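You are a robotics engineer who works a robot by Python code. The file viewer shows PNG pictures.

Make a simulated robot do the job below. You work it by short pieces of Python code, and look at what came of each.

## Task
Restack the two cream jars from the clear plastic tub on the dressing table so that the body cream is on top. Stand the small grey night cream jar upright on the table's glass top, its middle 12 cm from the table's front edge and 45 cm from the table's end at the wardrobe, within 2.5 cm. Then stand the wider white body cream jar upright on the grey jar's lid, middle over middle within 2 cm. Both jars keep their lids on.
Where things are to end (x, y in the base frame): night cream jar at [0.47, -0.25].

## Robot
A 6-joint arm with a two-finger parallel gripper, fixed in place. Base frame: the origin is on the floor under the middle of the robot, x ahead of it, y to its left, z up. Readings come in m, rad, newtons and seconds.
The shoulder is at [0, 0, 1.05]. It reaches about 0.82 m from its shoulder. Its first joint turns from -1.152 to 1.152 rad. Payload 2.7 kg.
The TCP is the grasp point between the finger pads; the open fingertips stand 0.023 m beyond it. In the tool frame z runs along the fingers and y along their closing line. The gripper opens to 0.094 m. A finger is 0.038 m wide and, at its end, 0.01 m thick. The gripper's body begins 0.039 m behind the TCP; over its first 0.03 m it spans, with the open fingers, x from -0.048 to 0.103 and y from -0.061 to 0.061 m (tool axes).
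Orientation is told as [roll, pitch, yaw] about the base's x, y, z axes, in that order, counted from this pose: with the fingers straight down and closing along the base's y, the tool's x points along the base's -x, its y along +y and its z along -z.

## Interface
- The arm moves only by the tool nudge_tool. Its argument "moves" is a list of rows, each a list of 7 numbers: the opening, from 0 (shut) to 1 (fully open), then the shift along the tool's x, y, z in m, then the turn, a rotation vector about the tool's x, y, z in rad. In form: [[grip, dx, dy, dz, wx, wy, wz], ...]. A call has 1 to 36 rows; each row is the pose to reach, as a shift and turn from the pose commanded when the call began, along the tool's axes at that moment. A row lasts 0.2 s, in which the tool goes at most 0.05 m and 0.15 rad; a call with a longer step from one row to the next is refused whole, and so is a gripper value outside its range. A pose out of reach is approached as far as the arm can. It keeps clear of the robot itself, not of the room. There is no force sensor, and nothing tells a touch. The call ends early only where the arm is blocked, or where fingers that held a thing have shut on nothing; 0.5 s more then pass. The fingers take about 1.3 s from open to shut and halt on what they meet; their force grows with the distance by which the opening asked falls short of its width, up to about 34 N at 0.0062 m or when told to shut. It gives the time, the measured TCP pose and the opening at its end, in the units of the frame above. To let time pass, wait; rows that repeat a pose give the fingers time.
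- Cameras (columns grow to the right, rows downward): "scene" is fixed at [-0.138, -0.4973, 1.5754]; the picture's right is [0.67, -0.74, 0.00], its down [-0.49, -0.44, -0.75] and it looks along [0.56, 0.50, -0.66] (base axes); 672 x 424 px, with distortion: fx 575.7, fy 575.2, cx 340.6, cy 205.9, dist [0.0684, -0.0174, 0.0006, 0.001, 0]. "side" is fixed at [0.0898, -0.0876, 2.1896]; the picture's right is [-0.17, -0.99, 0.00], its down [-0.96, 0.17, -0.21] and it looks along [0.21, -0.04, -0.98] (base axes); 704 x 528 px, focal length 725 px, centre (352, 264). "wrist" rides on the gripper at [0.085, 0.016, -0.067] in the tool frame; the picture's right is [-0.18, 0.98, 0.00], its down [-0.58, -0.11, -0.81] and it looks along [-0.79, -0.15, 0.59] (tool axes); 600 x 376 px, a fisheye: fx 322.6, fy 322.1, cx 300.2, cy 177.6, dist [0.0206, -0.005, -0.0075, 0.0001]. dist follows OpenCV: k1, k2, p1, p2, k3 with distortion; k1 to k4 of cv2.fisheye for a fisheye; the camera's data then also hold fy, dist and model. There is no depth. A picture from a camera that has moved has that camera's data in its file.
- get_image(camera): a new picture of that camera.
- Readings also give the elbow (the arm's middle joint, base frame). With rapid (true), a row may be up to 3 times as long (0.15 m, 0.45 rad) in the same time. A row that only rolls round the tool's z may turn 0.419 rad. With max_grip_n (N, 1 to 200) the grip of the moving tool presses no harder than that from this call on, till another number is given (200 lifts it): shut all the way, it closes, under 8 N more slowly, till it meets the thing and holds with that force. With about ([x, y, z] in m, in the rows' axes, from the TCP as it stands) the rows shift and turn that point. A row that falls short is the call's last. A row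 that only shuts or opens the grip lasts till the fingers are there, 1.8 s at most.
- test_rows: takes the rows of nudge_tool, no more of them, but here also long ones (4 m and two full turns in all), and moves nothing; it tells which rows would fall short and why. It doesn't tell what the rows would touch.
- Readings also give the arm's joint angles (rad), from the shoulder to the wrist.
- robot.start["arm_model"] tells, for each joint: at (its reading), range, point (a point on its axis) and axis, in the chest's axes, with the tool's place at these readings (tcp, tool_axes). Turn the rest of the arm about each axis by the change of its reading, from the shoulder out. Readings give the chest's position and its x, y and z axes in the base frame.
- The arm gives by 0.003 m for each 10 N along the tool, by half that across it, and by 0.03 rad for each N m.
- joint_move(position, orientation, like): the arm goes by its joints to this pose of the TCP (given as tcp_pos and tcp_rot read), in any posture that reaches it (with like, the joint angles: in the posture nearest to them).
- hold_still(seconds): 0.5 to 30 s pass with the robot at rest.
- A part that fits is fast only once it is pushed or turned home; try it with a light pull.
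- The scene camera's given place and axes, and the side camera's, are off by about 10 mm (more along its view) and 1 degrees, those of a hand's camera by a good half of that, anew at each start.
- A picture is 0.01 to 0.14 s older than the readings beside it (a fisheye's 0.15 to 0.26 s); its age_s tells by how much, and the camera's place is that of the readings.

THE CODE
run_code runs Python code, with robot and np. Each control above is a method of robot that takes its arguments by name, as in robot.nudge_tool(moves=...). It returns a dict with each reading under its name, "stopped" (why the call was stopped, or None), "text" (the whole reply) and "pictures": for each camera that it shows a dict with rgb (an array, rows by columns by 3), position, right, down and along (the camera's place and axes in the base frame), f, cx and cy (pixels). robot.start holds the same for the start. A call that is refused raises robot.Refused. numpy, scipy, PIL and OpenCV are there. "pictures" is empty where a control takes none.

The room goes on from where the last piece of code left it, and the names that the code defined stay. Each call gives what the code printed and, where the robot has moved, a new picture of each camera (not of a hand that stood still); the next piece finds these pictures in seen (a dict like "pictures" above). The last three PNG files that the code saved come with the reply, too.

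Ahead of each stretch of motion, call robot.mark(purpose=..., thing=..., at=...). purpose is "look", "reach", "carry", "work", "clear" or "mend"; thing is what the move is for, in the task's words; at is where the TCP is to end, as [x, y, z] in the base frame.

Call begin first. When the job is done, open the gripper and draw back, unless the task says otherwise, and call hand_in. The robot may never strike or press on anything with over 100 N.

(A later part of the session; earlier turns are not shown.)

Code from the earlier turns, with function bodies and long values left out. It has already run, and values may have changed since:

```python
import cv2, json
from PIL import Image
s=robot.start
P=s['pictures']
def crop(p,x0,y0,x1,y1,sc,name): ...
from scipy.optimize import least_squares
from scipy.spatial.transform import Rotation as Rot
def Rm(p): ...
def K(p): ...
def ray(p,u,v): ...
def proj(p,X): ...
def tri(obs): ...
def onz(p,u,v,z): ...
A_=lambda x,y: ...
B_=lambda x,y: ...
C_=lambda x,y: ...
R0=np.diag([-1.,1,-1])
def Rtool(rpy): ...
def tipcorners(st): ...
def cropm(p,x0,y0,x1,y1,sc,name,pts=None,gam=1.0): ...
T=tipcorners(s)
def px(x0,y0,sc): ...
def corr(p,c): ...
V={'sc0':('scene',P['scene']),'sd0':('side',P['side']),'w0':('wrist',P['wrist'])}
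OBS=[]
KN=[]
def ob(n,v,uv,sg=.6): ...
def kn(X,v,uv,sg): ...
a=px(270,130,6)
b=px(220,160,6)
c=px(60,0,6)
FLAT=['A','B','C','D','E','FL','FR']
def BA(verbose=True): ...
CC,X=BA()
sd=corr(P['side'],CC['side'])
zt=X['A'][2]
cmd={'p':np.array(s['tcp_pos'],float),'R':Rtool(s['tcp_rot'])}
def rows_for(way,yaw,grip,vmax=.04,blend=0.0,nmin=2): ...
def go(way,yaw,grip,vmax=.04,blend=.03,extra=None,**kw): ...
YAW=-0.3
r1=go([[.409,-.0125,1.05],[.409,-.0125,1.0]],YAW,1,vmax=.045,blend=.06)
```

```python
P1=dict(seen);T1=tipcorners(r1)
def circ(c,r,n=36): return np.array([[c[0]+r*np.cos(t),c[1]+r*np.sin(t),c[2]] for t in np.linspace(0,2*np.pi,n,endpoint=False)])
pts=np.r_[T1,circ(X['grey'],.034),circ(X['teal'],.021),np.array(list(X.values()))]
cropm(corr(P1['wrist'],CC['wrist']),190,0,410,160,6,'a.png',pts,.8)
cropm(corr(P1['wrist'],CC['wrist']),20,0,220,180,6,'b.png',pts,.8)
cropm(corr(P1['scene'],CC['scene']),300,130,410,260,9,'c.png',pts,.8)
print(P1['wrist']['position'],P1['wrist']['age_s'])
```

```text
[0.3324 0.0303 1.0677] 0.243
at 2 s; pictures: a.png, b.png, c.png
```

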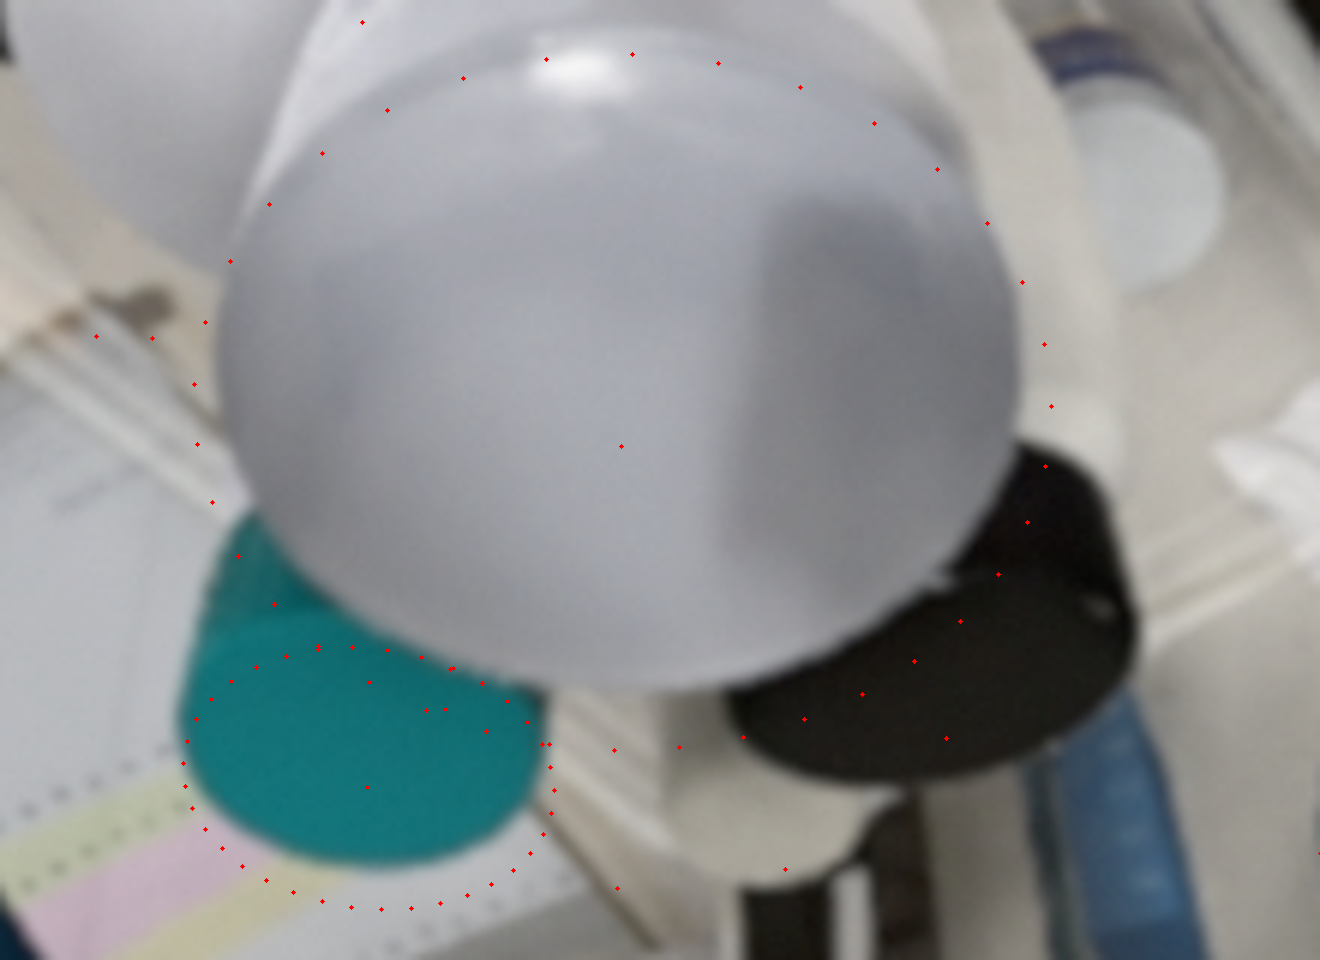

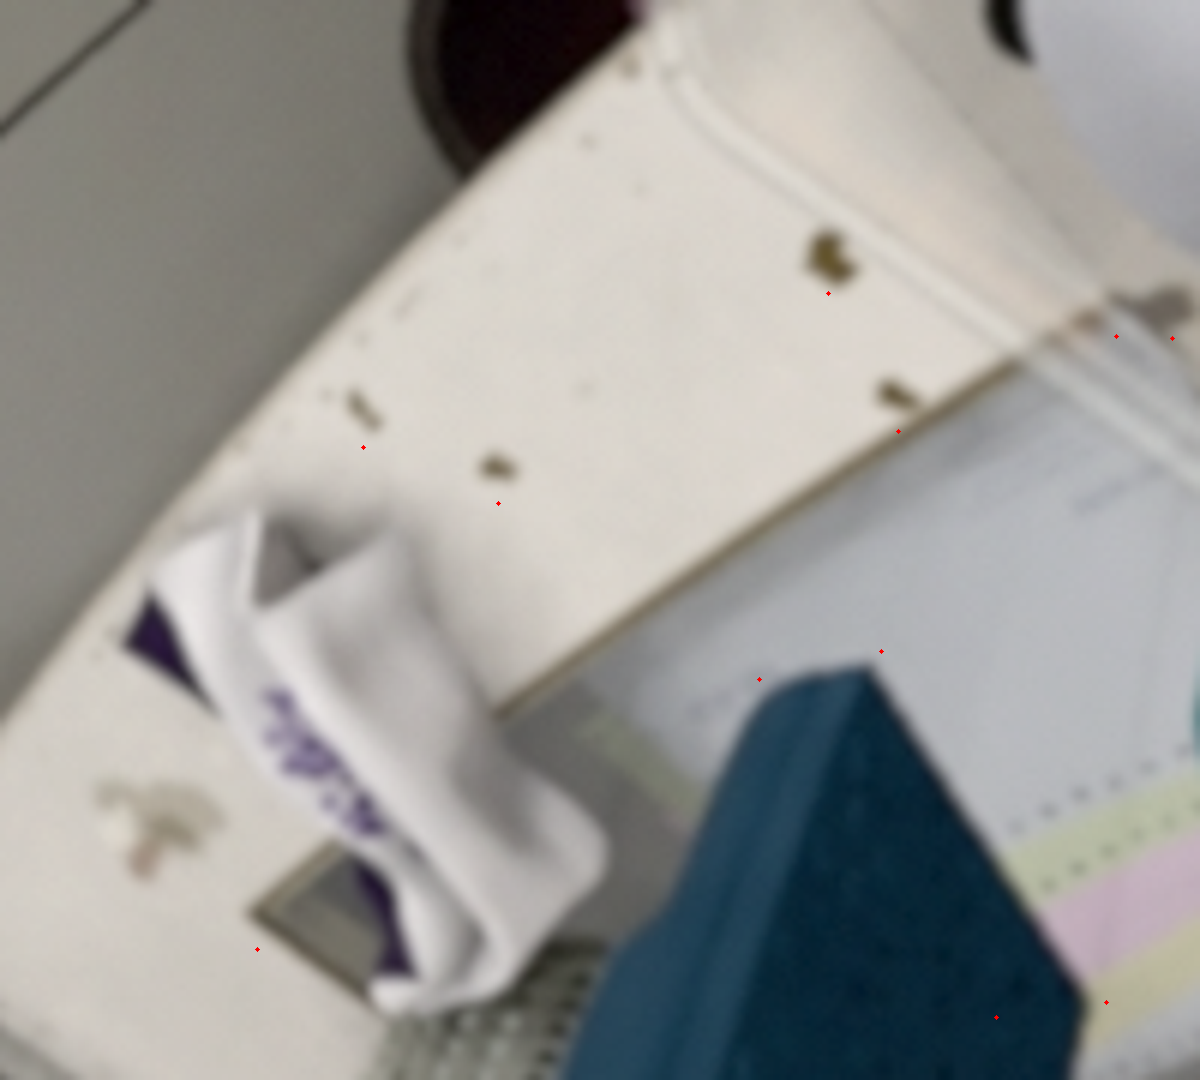

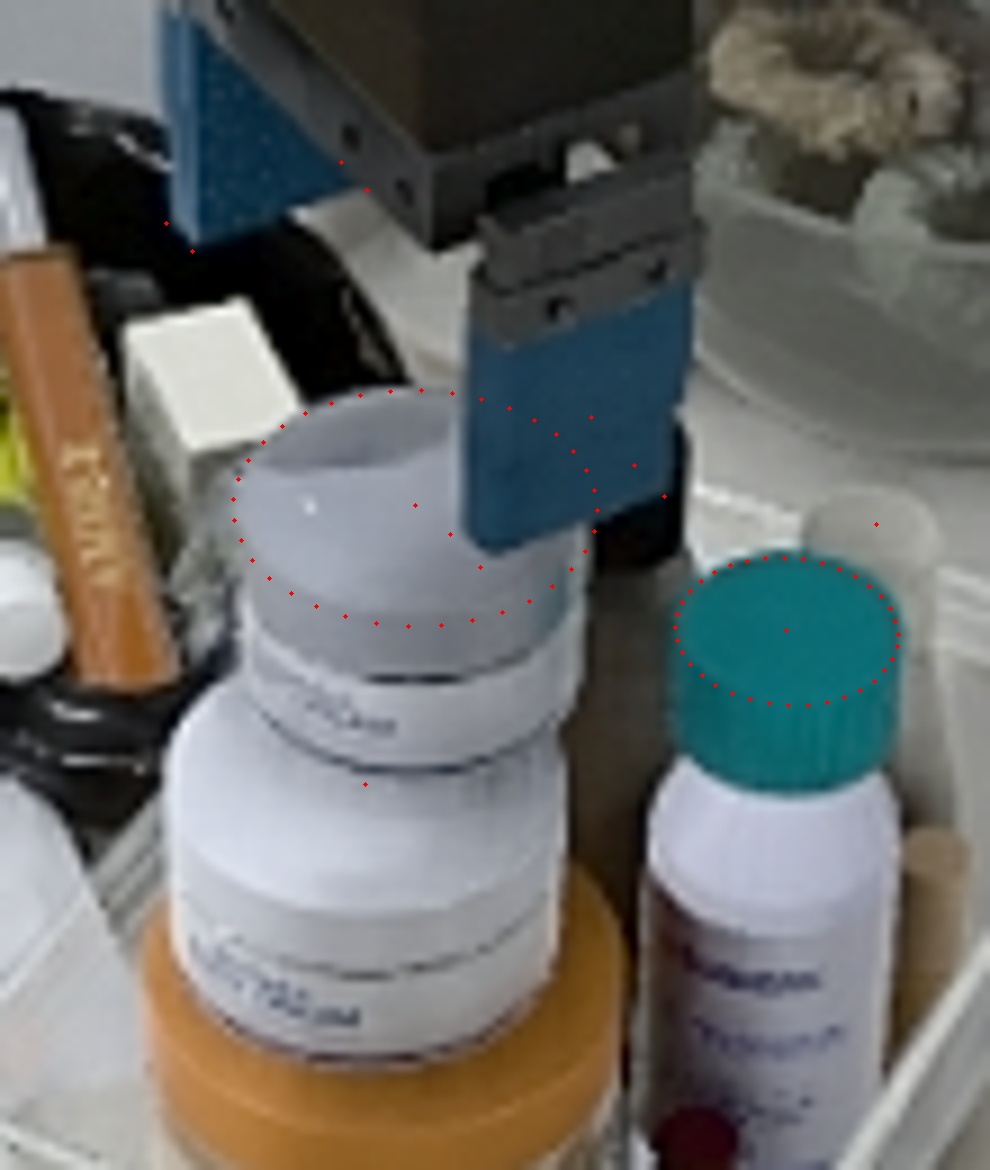

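```python
g=robot.get_image(camera='wrist');print(g['text'])
w=g['pictures']['wrist'];print({a:b for a,b in w.items() if a!='rgb'});print({a:b for a,b in P1['wrist'].items() if a!='rgb'})
for st,p in((s,P['wrist']),(r1,P1['wrist']),(r1,w)):
    R=Rtool(st['tcp_rot']);print((R.T@(p['position']-np.array(st['tcp_pos']))).round(4),(Rm(p)@R).round(4).tolist())
am=s['arm_model']
def fk(st):
    q=np.array(st['joint angles'])-np.array(am['at']);R=np.eye(3);t=np.zeros(3)
    for qi,pt,ax in zip(q,am['point'],am['axis']):
        Ri=Rot.from_rotvec(np.array(ax)*qi).as_matrix();pt=np.array(pt);t=t+R@(pt-Ri@pt);R=R@Ri
    Rt=R@np.array(am['tool_axes']).T
    return (R@np.array(am['tcp'])+t+np.array(st['chest position'])).round(4),Rot.from_matrix(Rt@R0).as_euler('xyz').round(4)
print(fk(s),fk(r1))
cropm(corr(w,CC['wrist']),20,0,420,180,3,'a.png',pts,.8)
```

```text
taken
{'position': array([0.3324, 0.0303, 1.0677]), 'right': array([ 0.4689,  0.8833, -0.0018]), 'down': array([ 0.5255, -0.2773,  0.8043]), 'along': array([ 0.7099, -0.3781, -0.5942]), 'f': 322.6, 'cx': 300.2, 'cy': 177.6, 'fy': 322.1, 'dist': array([ 0.0206, -0.005 , -0.0075,  0.0001]), 'model': 'fisheye', 'age_s': 0.243}
{'position': array([0.3324, 0.0303, 1.0677]), 'right': array([ 0.4689,  0.8833, -0.0018]), 'down': array([ 0.5255, -0.2773,  0.8043]), 'along': array([ 0.7099, -0.3781, -0.5942]), 'f': 322.6, 'cx': 300.2, 'cy': 177.6, 'fy': 322.1, 'dist': array([ 0.0206, -0.005 , -0.0075,  0.0001]), 'model': 'fisheye', 'age_s': 0.243}
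[ 0.0845  0.0169 -0.0675] [[-0.1854, 0.9827, 0.0009], [-0.5804, -0.1088, -0.8069], [-0.7929, -0.15, 0.5905]]
[ 0.0845  0.0167 -0.0678] [[-0.184, 0.983, -0.0013], [-0.5835, -0.1103, -0.8046], [-0.791, -0.1473, 0.5939]]
[ 0.0845  0.0167 -0.0678] [[-0.184, 0.983, -0.0013], [-0.5835, -0.1103, -0.8046], [-0.791, -0.1473, 0.5939]]
(array([0.3233, 0.2016, 1.1601]), array([-0.0004,  0.0004,  0.    ])) (array([ 0.4086, -0.0112,  1.0004]), array([-0.0018,  0.0042, -0.301 ]))
at 2 s; pictures: a.png
```

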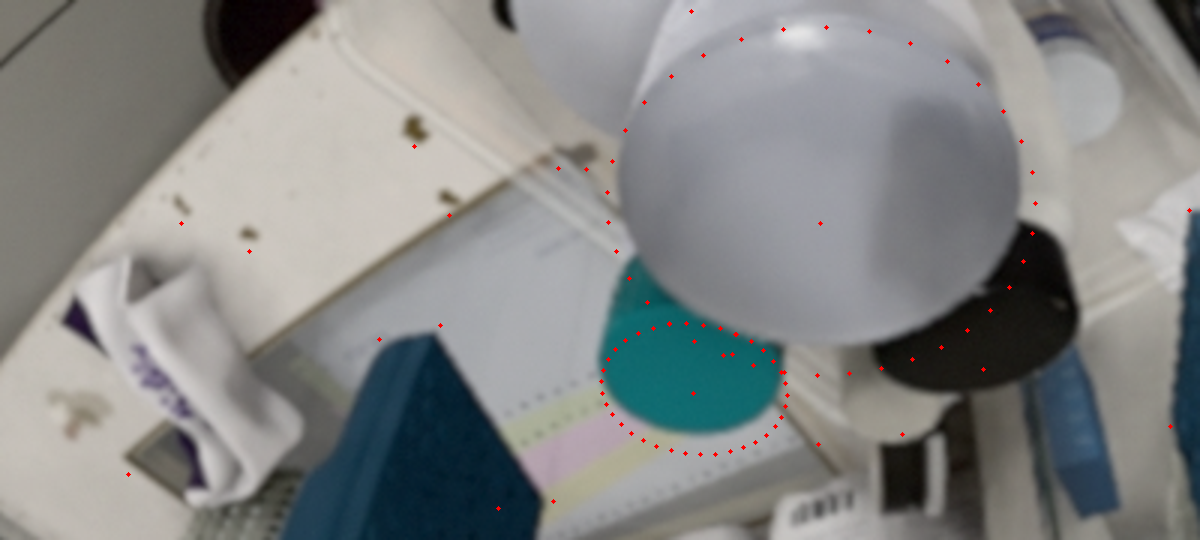

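```python
V['w1']=('wrist',P1['wrist'])
a=px(20,0,6)
for n,u in dict(A=(830,259),B=(897,395),C=(497,467),D=(363,411),FR=(250,912),E=(1165,306)).items(): ob(n,'w1',a(*u))
a=px(300,130,9)
for i,uv in {5:(196,246),7:(170,222),1:(464,528),3:(492,556),2:(672,488)}.items(): kn(T1[i],'sc0',a(*uv),1.2)
RIM=[]
def rim(n,v,f,us,sg=1.):
    RIM.append((n,v,np.array([f(*u) for u in us]),sg))
rim('grey','w1',px(190,0,6),[(217,370),(245,490),(330,595),(450,662),(620,692),(780,668),(900,605),(980,515),(1020,380),(995,240),(880,100),(630,28),(400,85),(270,200)],1.5)
rim('teal','w1',px(190,0,6),[(178,720),(210,800),(290,853),(380,868),(480,845),(535,790),(548,730),(300,610),(220,640)],1.5)
rim('grey','sc0',px(270,130,6),[(342,335),(380,277),(457,258),(535,280),(572,335),(530,393),(455,409),(378,390)])
rim('grey','sd0',px(220,160,6),[(272,533),(305,455),(386,423),(468,455),(499,533),(465,612),(386,645),(305,612)])
rim('grey','w0',px(60,0,6),[(300,495),(335,425),(420,397),(530,432),(598,545),(565,622),(485,650),(360,597)])
rim('teal','sc0',px(270,130,6),[(630,415),(706,366),(782,417),(706,468)])
rim('teal','sd0',px(220,160,6),[(485,385),(555,313),(626,385)])
rim('white','sd0',px(220,160,6),[(327,660),(365,740),(452,772),(540,735),(577,650),(545,565)])
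rim('white','sc0',px(300,130,9),[(164,780),(200,700),(215,865),(360,912),(500,880),(567,790)])
rim('white','w0',px(60,0,6),[(268,290),(300,205),(400,163),(500,188),(575,280),(300,385)])
rim('white','w1',px(190,0,6),[(4,10),(22,90),(80,185),(160,250),(215,275)],1.5)
def BA2(show=None):
    names=sorted({o[0] for o in OBS}|{o[0] for o in RIM});cams=['scene','side','wrist'];rn=sorted({o[0] for o in RIM});wv=[v for v in V if V[v][0]=='wrist']
    X0=[X[n] if n in X else tri([(V[v][1],*uv) for n2,v,uv,_ in OBS if n2==n])[0] for n in names];N=len(names)
    x0=np.r_[np.ravel([CC[k] for k in cams]),0.75,np.ravel(X0),[.03]*len(rn),np.zeros(6*len(wv))]
    pri=np.array([.008,.008,.015,.013,.013,.013]*2+[.004,.004,.006,.008,.008,.008]);pw=np.array([.0008]*3+[.003]*3)
    def camsof(x):
        C={}
        for v,(k,p) in V.items():
            c=x[6*cams.index(k):][:6]
            if k=='wrist': c=c+x[19+3*N+len(rn):].reshape(-1,6)[wv.index(v)]
            C[v]=corr(p,c)
        return C
    def res(x):
        C=camsof(x);Y=dict(zip(names,x[19:19+3*N].reshape(-1,3)));rad=dict(zip(rn,x[19+3*N:]));r=[x[:18]/pri]
        for n,v,uv,sg in OBS: r.append((proj(C[v],Y[n])[0]-uv)/sg)
        for Z,v,uv,sg in KN: r.append((proj(C[v],Z)[0]-uv)/sg if V[v][0]!='wrist' else (proj(corr(V[v][1],x[12:18]),Z)[0]-uv)/sg)
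        for n,v,uv,sg in RIM: r.append(rimres(C[v],Y[n],rad[n],uv)/sg)
        r.append([(Y[n][2]-x[18])/.001 for n in FLAT]);r.append((x[19+3*N+len(rn):].reshape(-1,6)/pw).ravel())
        return np.concatenate(r)
    o=least_squares(res,x0,x_scale=.01);sd=np.sqrt(np.diag(np.linalg.inv(o.jac.T@o.jac)))
    print('cost',2*o.cost,len(o.fun)-len(x0),'table z',o.x[18].round(4),sd[18].round(4));print(o.x[:18].reshape(3,6).round(4));print(o.x[19+3*N+len(rn):].reshape(-1,6).round(4))
    Y=dict(zip(names,o.x[19:19+3*N].reshape(-1,3)));rad=dict(zip(rn,o.x[19+3*N:].round(4)));print(rad)
    for n,e in zip(names,sd[19:19+3*N].reshape(-1,3)):
        if show is None or n in show: print(n,Y[n].round(4),e.round(4))
    r=o.fun[18:18+2*(len(OBS)+len(KN))].reshape(-1,2)
    print([(o_[0],o_[1],ri.round(1)) for o_,ri in zip(OBS+KN,r) if np.hypot(*ri)>1.8])
    return {k:o.x[6*i:6*i+6] for i,k in enumerate(cams)},Y,rad,camsof(o.x)
def rimres(p,c,r,uv):
    q=proj(p,circ(c,r,180));i=np.argmin(((q[None]-uv[:,None])**2).sum(2),1)
    t=q[(i+1)%180]-q[i-1];t/=np.linalg.norm(t,axis=1)[:,None];d=uv-q[i]
    return d[:,0]*t[:,1]-d[:,1]*t[:,0]
CC,X,RAD,C=BA2()
for uv in[(372,287),(450,274),(550,256.5),(632,240),(587,68)]: print(uv,onz(C['sd0'],*uv,X['A'][2]))
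gz=X['grey'];wz=X['white']
pts=np.r_[circ(gz,RAD['grey']),circ([*gz[:2],wz[2]],RAD['grey']),circ(wz,RAD['white']),circ(wz-[0,0,.045],RAD['white']),circ(X['teal'],RAD['teal'])]
cropm(corr(P1['scene'],CC['scene']),300,130,410,260,9,'c.png',np.r_[pts,T1],.8)
cropm(C['w1'],20,0,420,180,3,'a.png',np.r_[pts,T1,np.array(list(X.values()))],.8)
cropm(C['w0'],80,0,200,130,8,'b.png',pts,.8)
```

```text
cost 46.40937750816059 156 table z 0.7467 0.0028
[[-0.0014  0.0089 -0.0018 -0.0174 -0.0028  0.0001]
 [-0.0075 -0.002   0.0147 -0.0019 -0.0019  0.0079]
 [ 0.0009 -0.0006 -0.0032 -0.0033  0.0046  0.0041]]
[[ 0.     -0.0002 -0.0002  0.0028 -0.0012  0.004 ]
 [ 0.0003  0.0009 -0.0002 -0.004   0.0019 -0.0028]]
{'grey': np.float64(0.0325), 'teal': np.float64(0.0212), 'white': np.float64(0.0377)}
A [ 0.4092 -0.1951  0.7469] [0.0018 0.0015 0.0027]
B [ 0.4421 -0.2063  0.7468] [0.0019 0.0016 0.0028]
C [ 0.3997 -0.3007  0.7465] [0.002  0.0019 0.0028]
D [ 0.3676 -0.3164  0.7469] [0.002  0.0022 0.0029]
E [ 0.4559 -0.1444  0.7471] [0.0019 0.0015 0.0028]
FL [ 0.4499 -0.1528  0.7465] [0.0021 0.0016 0.0029]
FR [ 0.4495 -0.5238  0.746 ] [0.0028 0.0031 0.003 ]
black [ 0.4664 -0.0056  0.9211] [0.0021 0.0016 0.0031]
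cap [ 0.5303 -0.4926  0.9037] [0.003  0.0032 0.0034]
grey [ 0.4078 -0.0114  0.9395] [0.001  0.0008 0.0013]
h1 [ 0.5996 -0.1732  0.6882] [0.0034 0.002  0.005 ]
h2 [ 0.6115 -0.1825  0.6876] [0.0035 0.0021 0.0051]
h3 [ 0.6962 -0.1781  0.6868] [0.0041 0.0022 0.0054]
teal [ 0.4503 -0.0681  0.9135] [0.0014 0.001  0.0016]
wcap [ 0.511  -0.0439  0.8869] [0.0025 0.0017 0.0034]
white [ 0.3814 -0.0227  0.8943] [0.0012 0.0009 0.0015]
[]
(372, 287) [ 0.3462 -0.1621  0.7469]
(450, 274) [ 0.3442 -0.321   0.7469]
(550, 256.5) [ 0.3433 -0.5269  0.7469]
(632, 240) [ 0.3469 -0.6983  0.7469]
(587, 68) [ 0.7312 -0.7017  0.7469]
at 2 s; pictures: c.png, a.png, b.png
```

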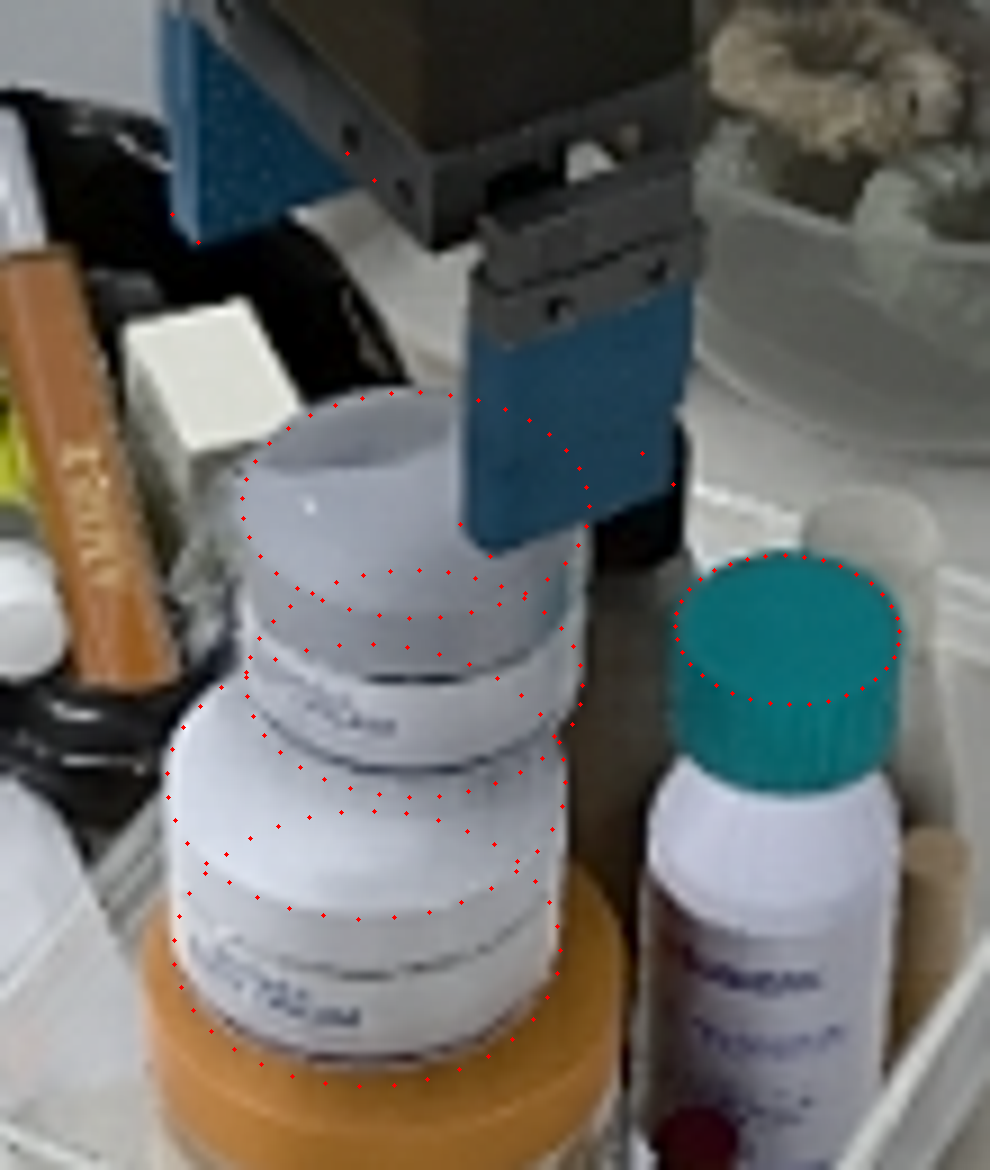

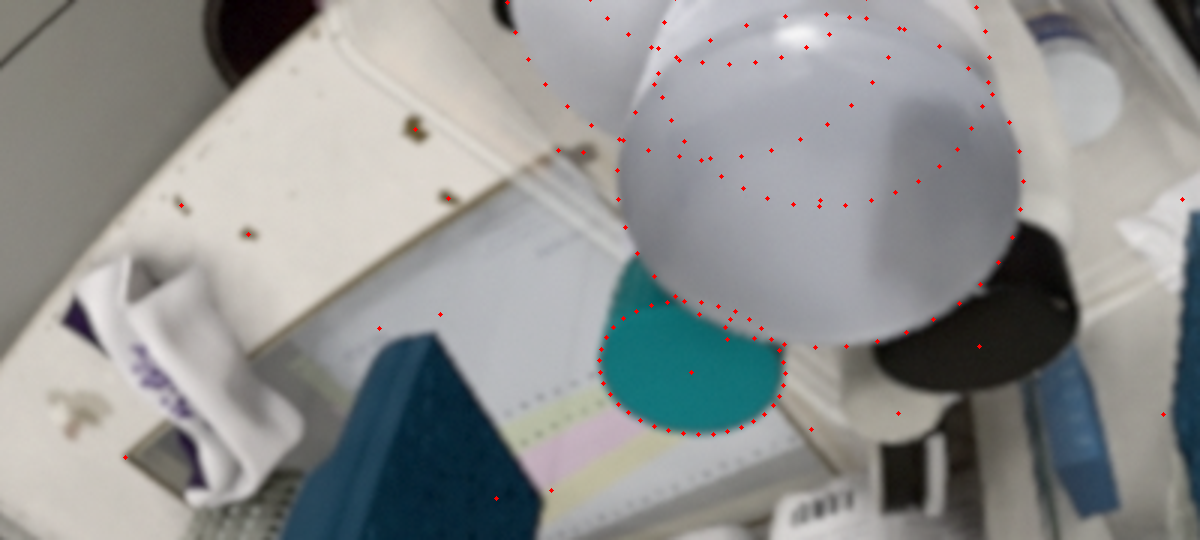

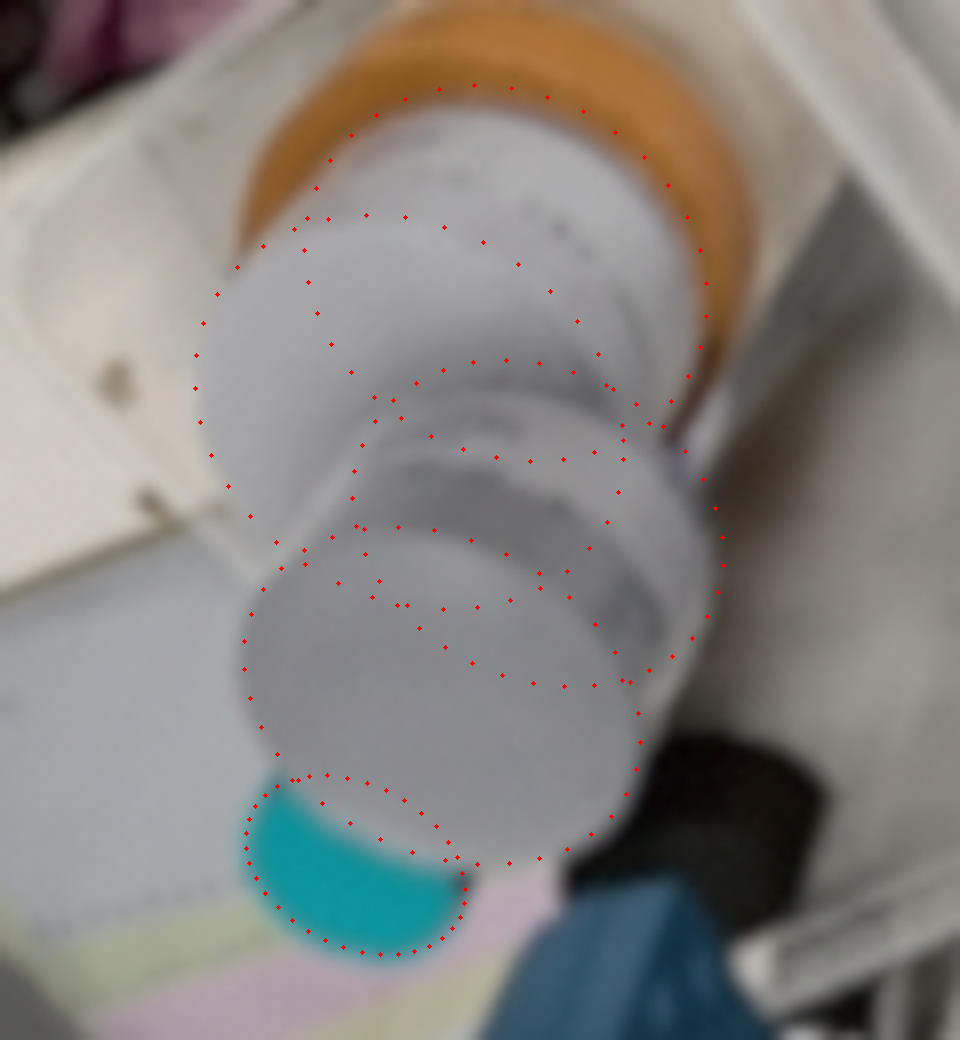

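```python
G1=[.4085,-.0122,.925]
robot.mark(purpose='reach',thing='night cream jar',at=G1)
r2=go([G1],YAW,1,vmax=.025,extra=0.0,max_grip_n=20)
```

```text
None clock: 5.7
tcp_pos: [0.4076, -0.013, 0.9251]
tcp_rot: [-0.003, -0.001, -0.303]
gripper_width: 0.065
joint angles: [-0.091, 0.482, 0.0, 1.943, -0.002, 0.719, 0.393]
elbow: [0.1736, 0.014, 1.3198]
joints allow a turn about the tool's z of: [2.618, -3.316]
chest position: [0.0011, -0.0004, 1.0502]
chest axes: [[1.0, 0.0, 0.0], [0.0, 1.0, 0.0], [0.0, 0.0, 1.0]]
at 6 s; pictures: scene, wrist, side
```

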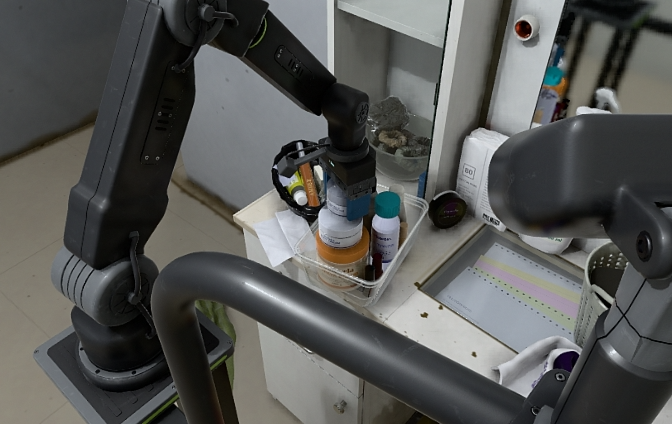

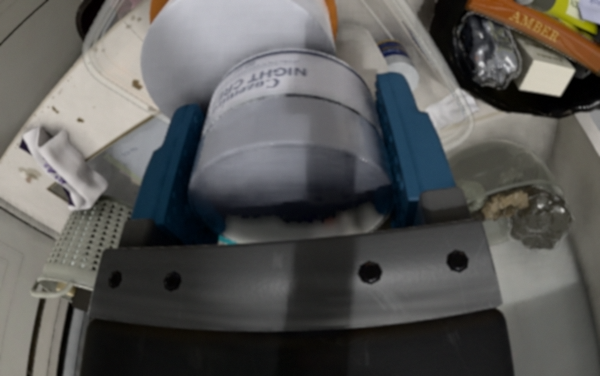

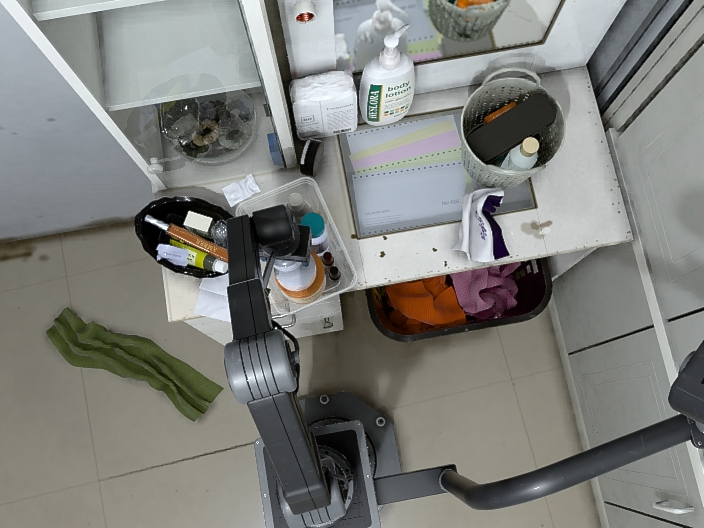

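```python
P2=dict(seen);T2=tipcorners(r2)
cropm(corr(P2['wrist'],CC['wrist']),0,0,220,200,6,'a.png',np.r_[circ(X['white'],RAD['white']),np.array(list(X.values()))],.7)
cropm(corr(P2['scene'],CC['scene']),300,160,410,280,9,'b.png',np.r_[pts,T2],.7)
cropm(corr(P2['side'],CC['side']),300,120,540,320,5,'c.png',circ([.47,-.25,.748],.034),1)
for z in(.82,.84,.86): print(onz(C['sd0'],357,276,z),onz(C['sc0'],372,284,z))
```

```text
[ 0.3595 -0.1337  0.82  ] [ 0.3521 -0.1208  0.82  ]
[ 0.3556 -0.133   0.84  ] [ 0.3389 -0.131   0.84  ]
[ 0.3517 -0.1322  0.86  ] [ 0.3257 -0.1411  0.86  ]
at 6 s; pictures: a.png, b.png, c.png
```

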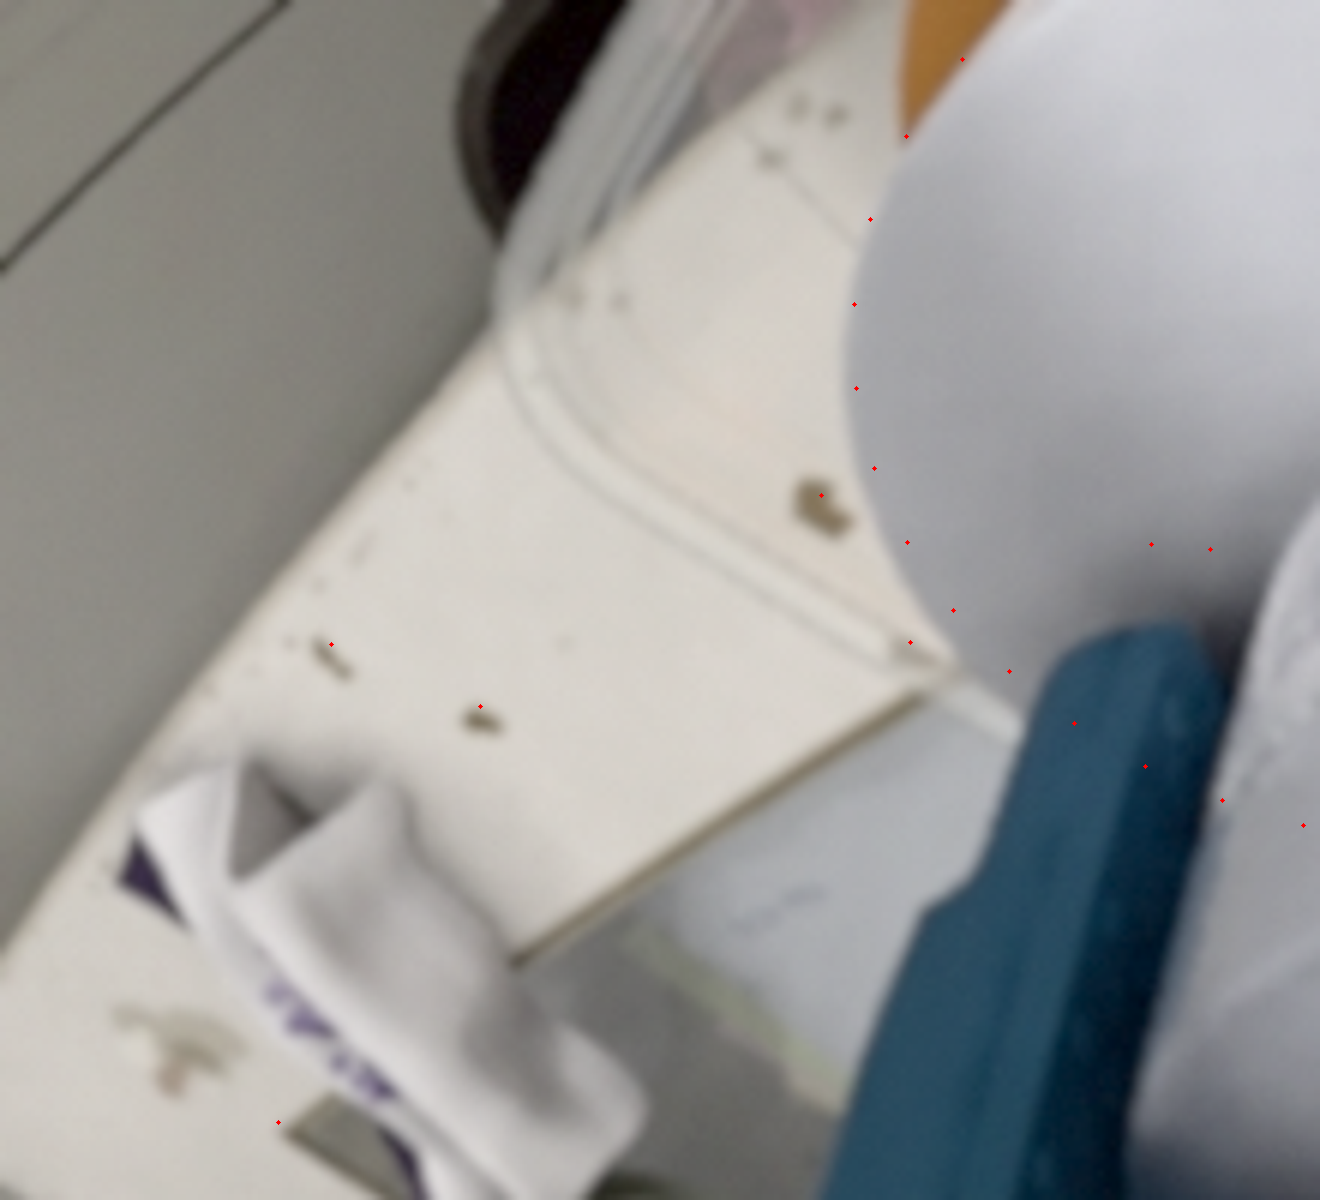

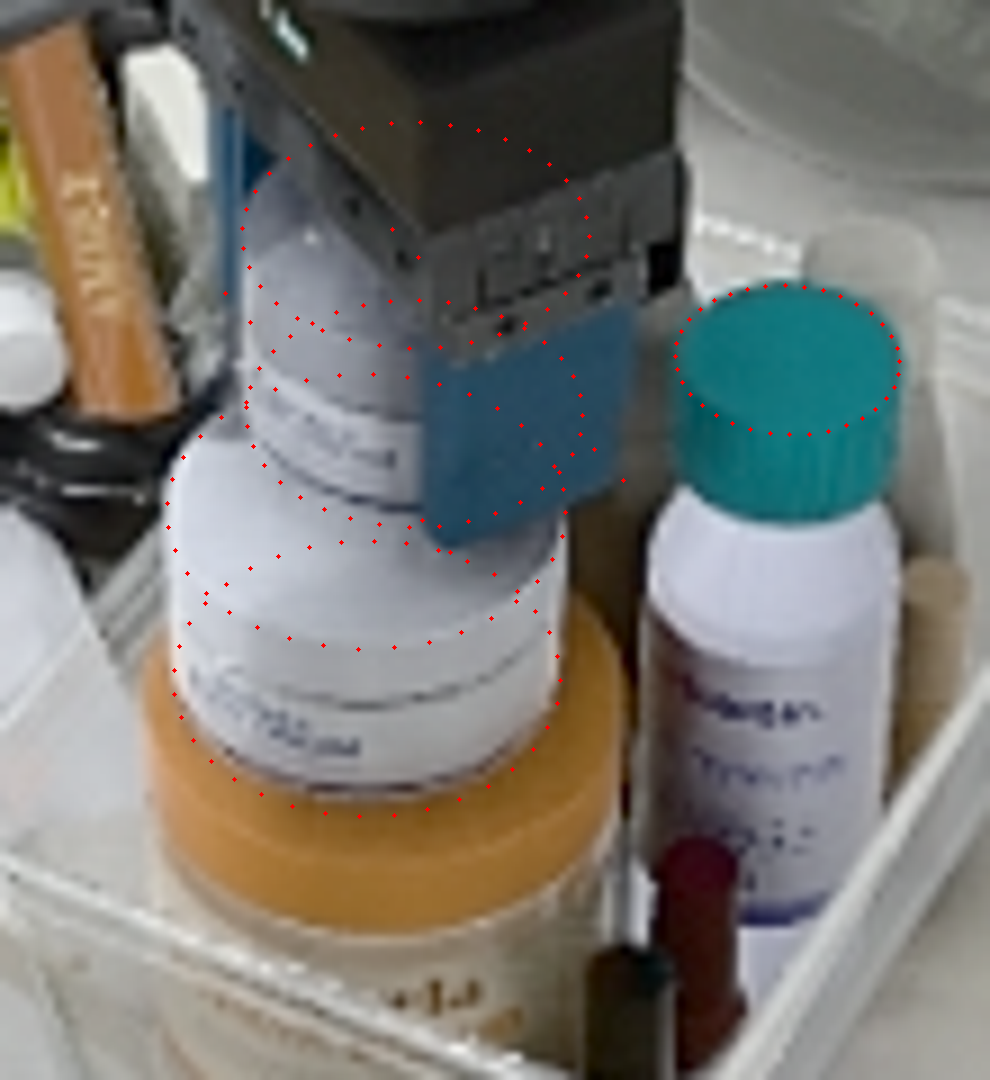

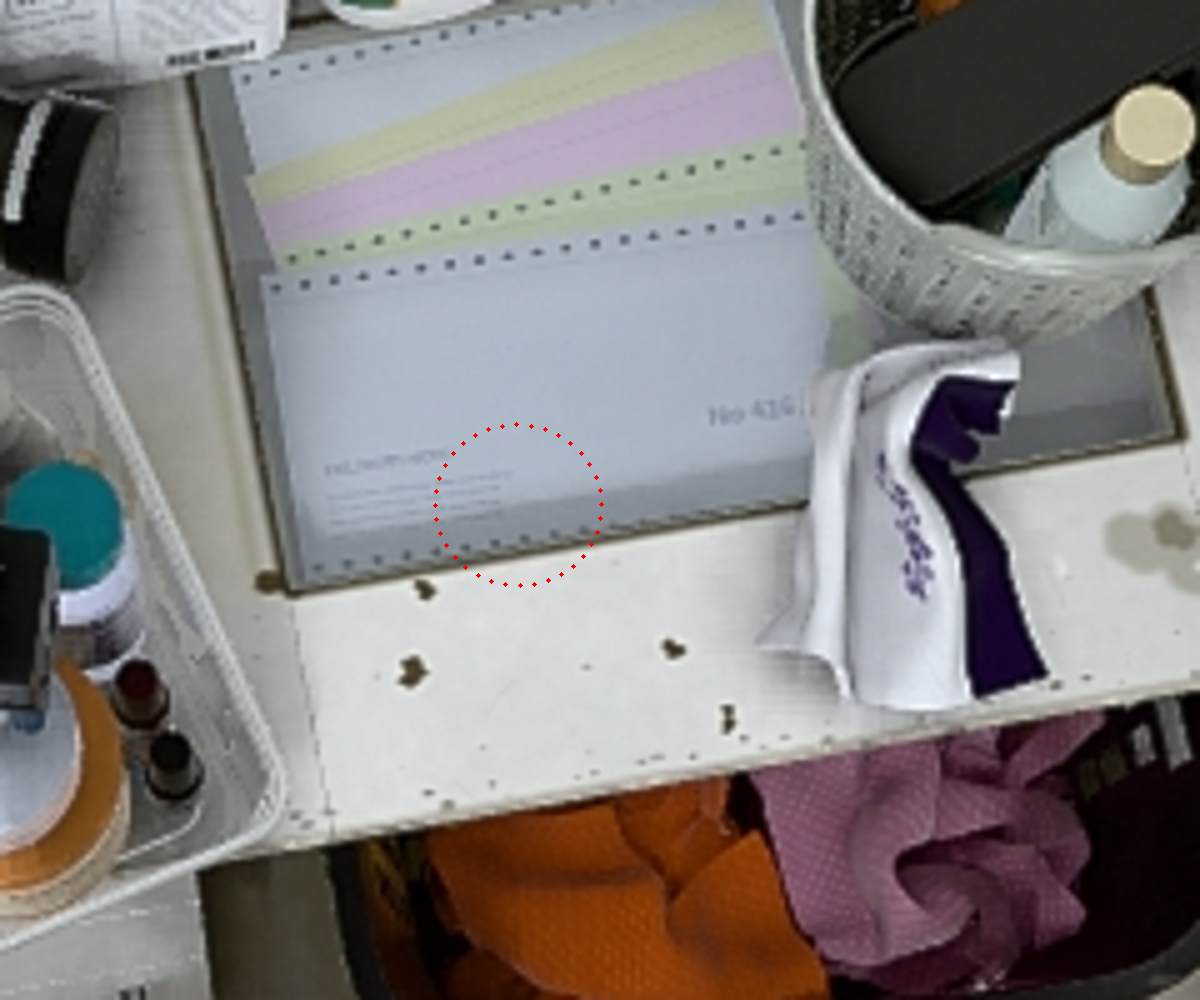

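```python
V['w2']=('wrist',P2['wrist'])
a=px(0,0,6)
for n,u in dict(A=(821,508),C=(481,720),D=(331,660),FR=(285,1134),B=(912,655)).items(): ob(n,'w2',a(*u))
rim('white','w2',a,[(1040,0),(950,80),(903,150),(860,255),(843,370),(860,490),(905,595),(965,670)],1.5)
a=px(300,160,9)
for i,uv in {1:(422,522),3:(448,549),2:(622,482)}.items(): kn(T2[i],'sc0',a(*uv),1.2)
CC,X,RAD,C=BA2(['grey','white','A','C','FL','FR'])
```

```text
cost 52.907988643406675 180 table z 0.7481 0.0021
[[-0.0018  0.0095 -0.0015 -0.0164 -0.0023 -0.0009]
 [-0.0076 -0.0019  0.0139 -0.0017 -0.0015  0.0074]
 [ 0.0012 -0.0007 -0.0031 -0.0039  0.0025  0.0039]]
[[-0.0001 -0.0001 -0.0002  0.0023 -0.0005  0.0031]
 [ 0.      0.0013 -0.0002 -0.0047  0.0025 -0.0036]
 [ 0.0002 -0.0008 -0.      0.0015 -0.0019  0.0016]]
{'grey': np.float64(0.0324), 'teal': np.float64(0.0212), 'white': np.float64(0.0377)}
A [ 0.4091 -0.1954  0.7481] [0.0014 0.0013 0.0021]
C [ 0.3997 -0.301   0.748 ] [0.0016 0.0016 0.0021]
FL [ 0.4498 -0.1532  0.7479] [0.0017 0.0014 0.0023]
FR [ 0.4498 -0.5241  0.7474] [0.0023 0.0027 0.0024]
grey [ 0.4078 -0.0117  0.9401] [0.0009 0.0007 0.0011]
white [ 0.3813 -0.023   0.8953] [0.0009 0.0008 0.0012]
[]
at 6 s; pictures: none, as the robot has not moved
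```

```python
D1=[.472,-.25,.778]
robot.mark(purpose='carry',thing='night cream jar',at=D1)
r3=go([[G1[0],G1[1],1.0],[.455,-.18,.99],[.472,-.25,.91],D1],YAW,0,vmax=.035,blend=.04)
P3=r3['pictures'];print(P3.keys())
```

```text
None clock: 10.2
tcp_pos: [0.4702, -0.2497, 0.7774]
tcp_rot: [-0.003, -0.001, -0.303]
gripper_width: 0.065
joint angles: [0.396, 1.096, 0.0, 1.323, -0.002, 0.724, -0.093]
elbow: [0.2728, -0.1135, 1.1711]
joints allow a turn about the tool's z of: [2.967, -2.793]
chest position: [0.0011, -0.0004, 1.0502]
chest axes: [[1.0, 0.0, 0.0], [0.0, 1.0, 0.0], [0.0, 0.0, 1.0]]
dict_keys([])
at 10 s; pictures: scene, wrist, side
```

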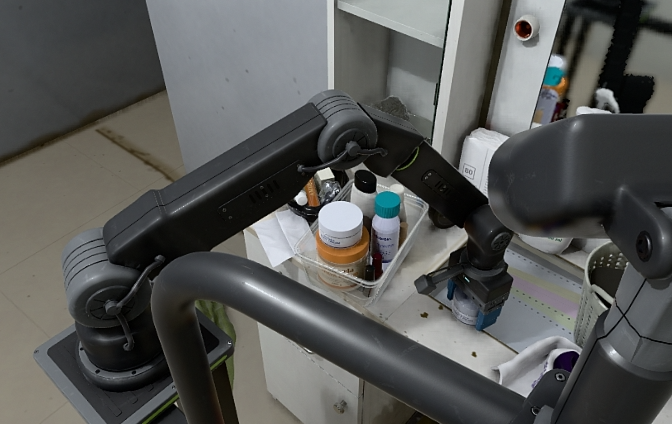

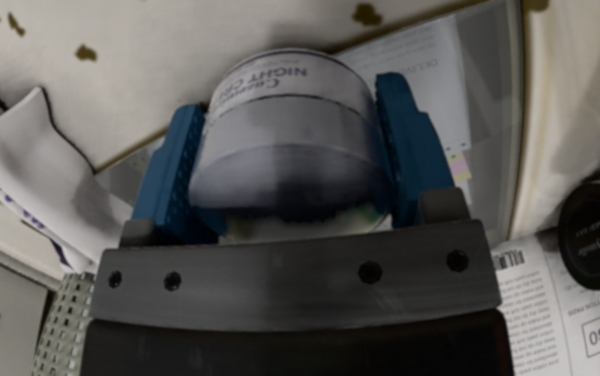

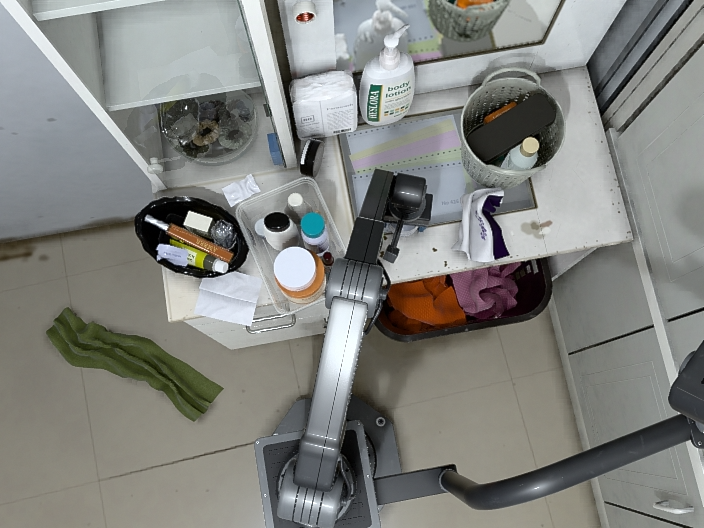

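```python
P3=dict(seen);T3=tipcorners(r3)
cropm(corr(P3['wrist'],CC['wrist']),0,0,600,200,3,'a.png',np.array([X[n] for n in FLAT]),.7)
a2=np.array(P2['wrist']['rgb'])[30:170,170:420];a3=np.array(P3['wrist']['rgb'])[30:170,170:420]
Image.fromarray(np.r_[a2,a3].astype(np.uint8)).resize((1000,1120),Image.BICUBIC).save('b.png')
wz=X['white'];pw_=np.r_[circ(wz,RAD['white']),circ(wz-[0,0,.04],RAD['white'])]
cropm(corr(P3['scene'],CC['scene']),305,190,385,280,8,'t1.png',pw_,1);cropm(corr(P3['side'],CC['side']),260,225,340,315,8,'t2.png',pw_,1)
Image.fromarray(np.concatenate([np.array(Image.open(f)) for f in('t1.png','t2.png')],1)).save('c.png')
import os;os.remove('t1.png');os.remove('t2.png')
```

```text
at 10 s; pictures: a.png, b.png, c.png
```

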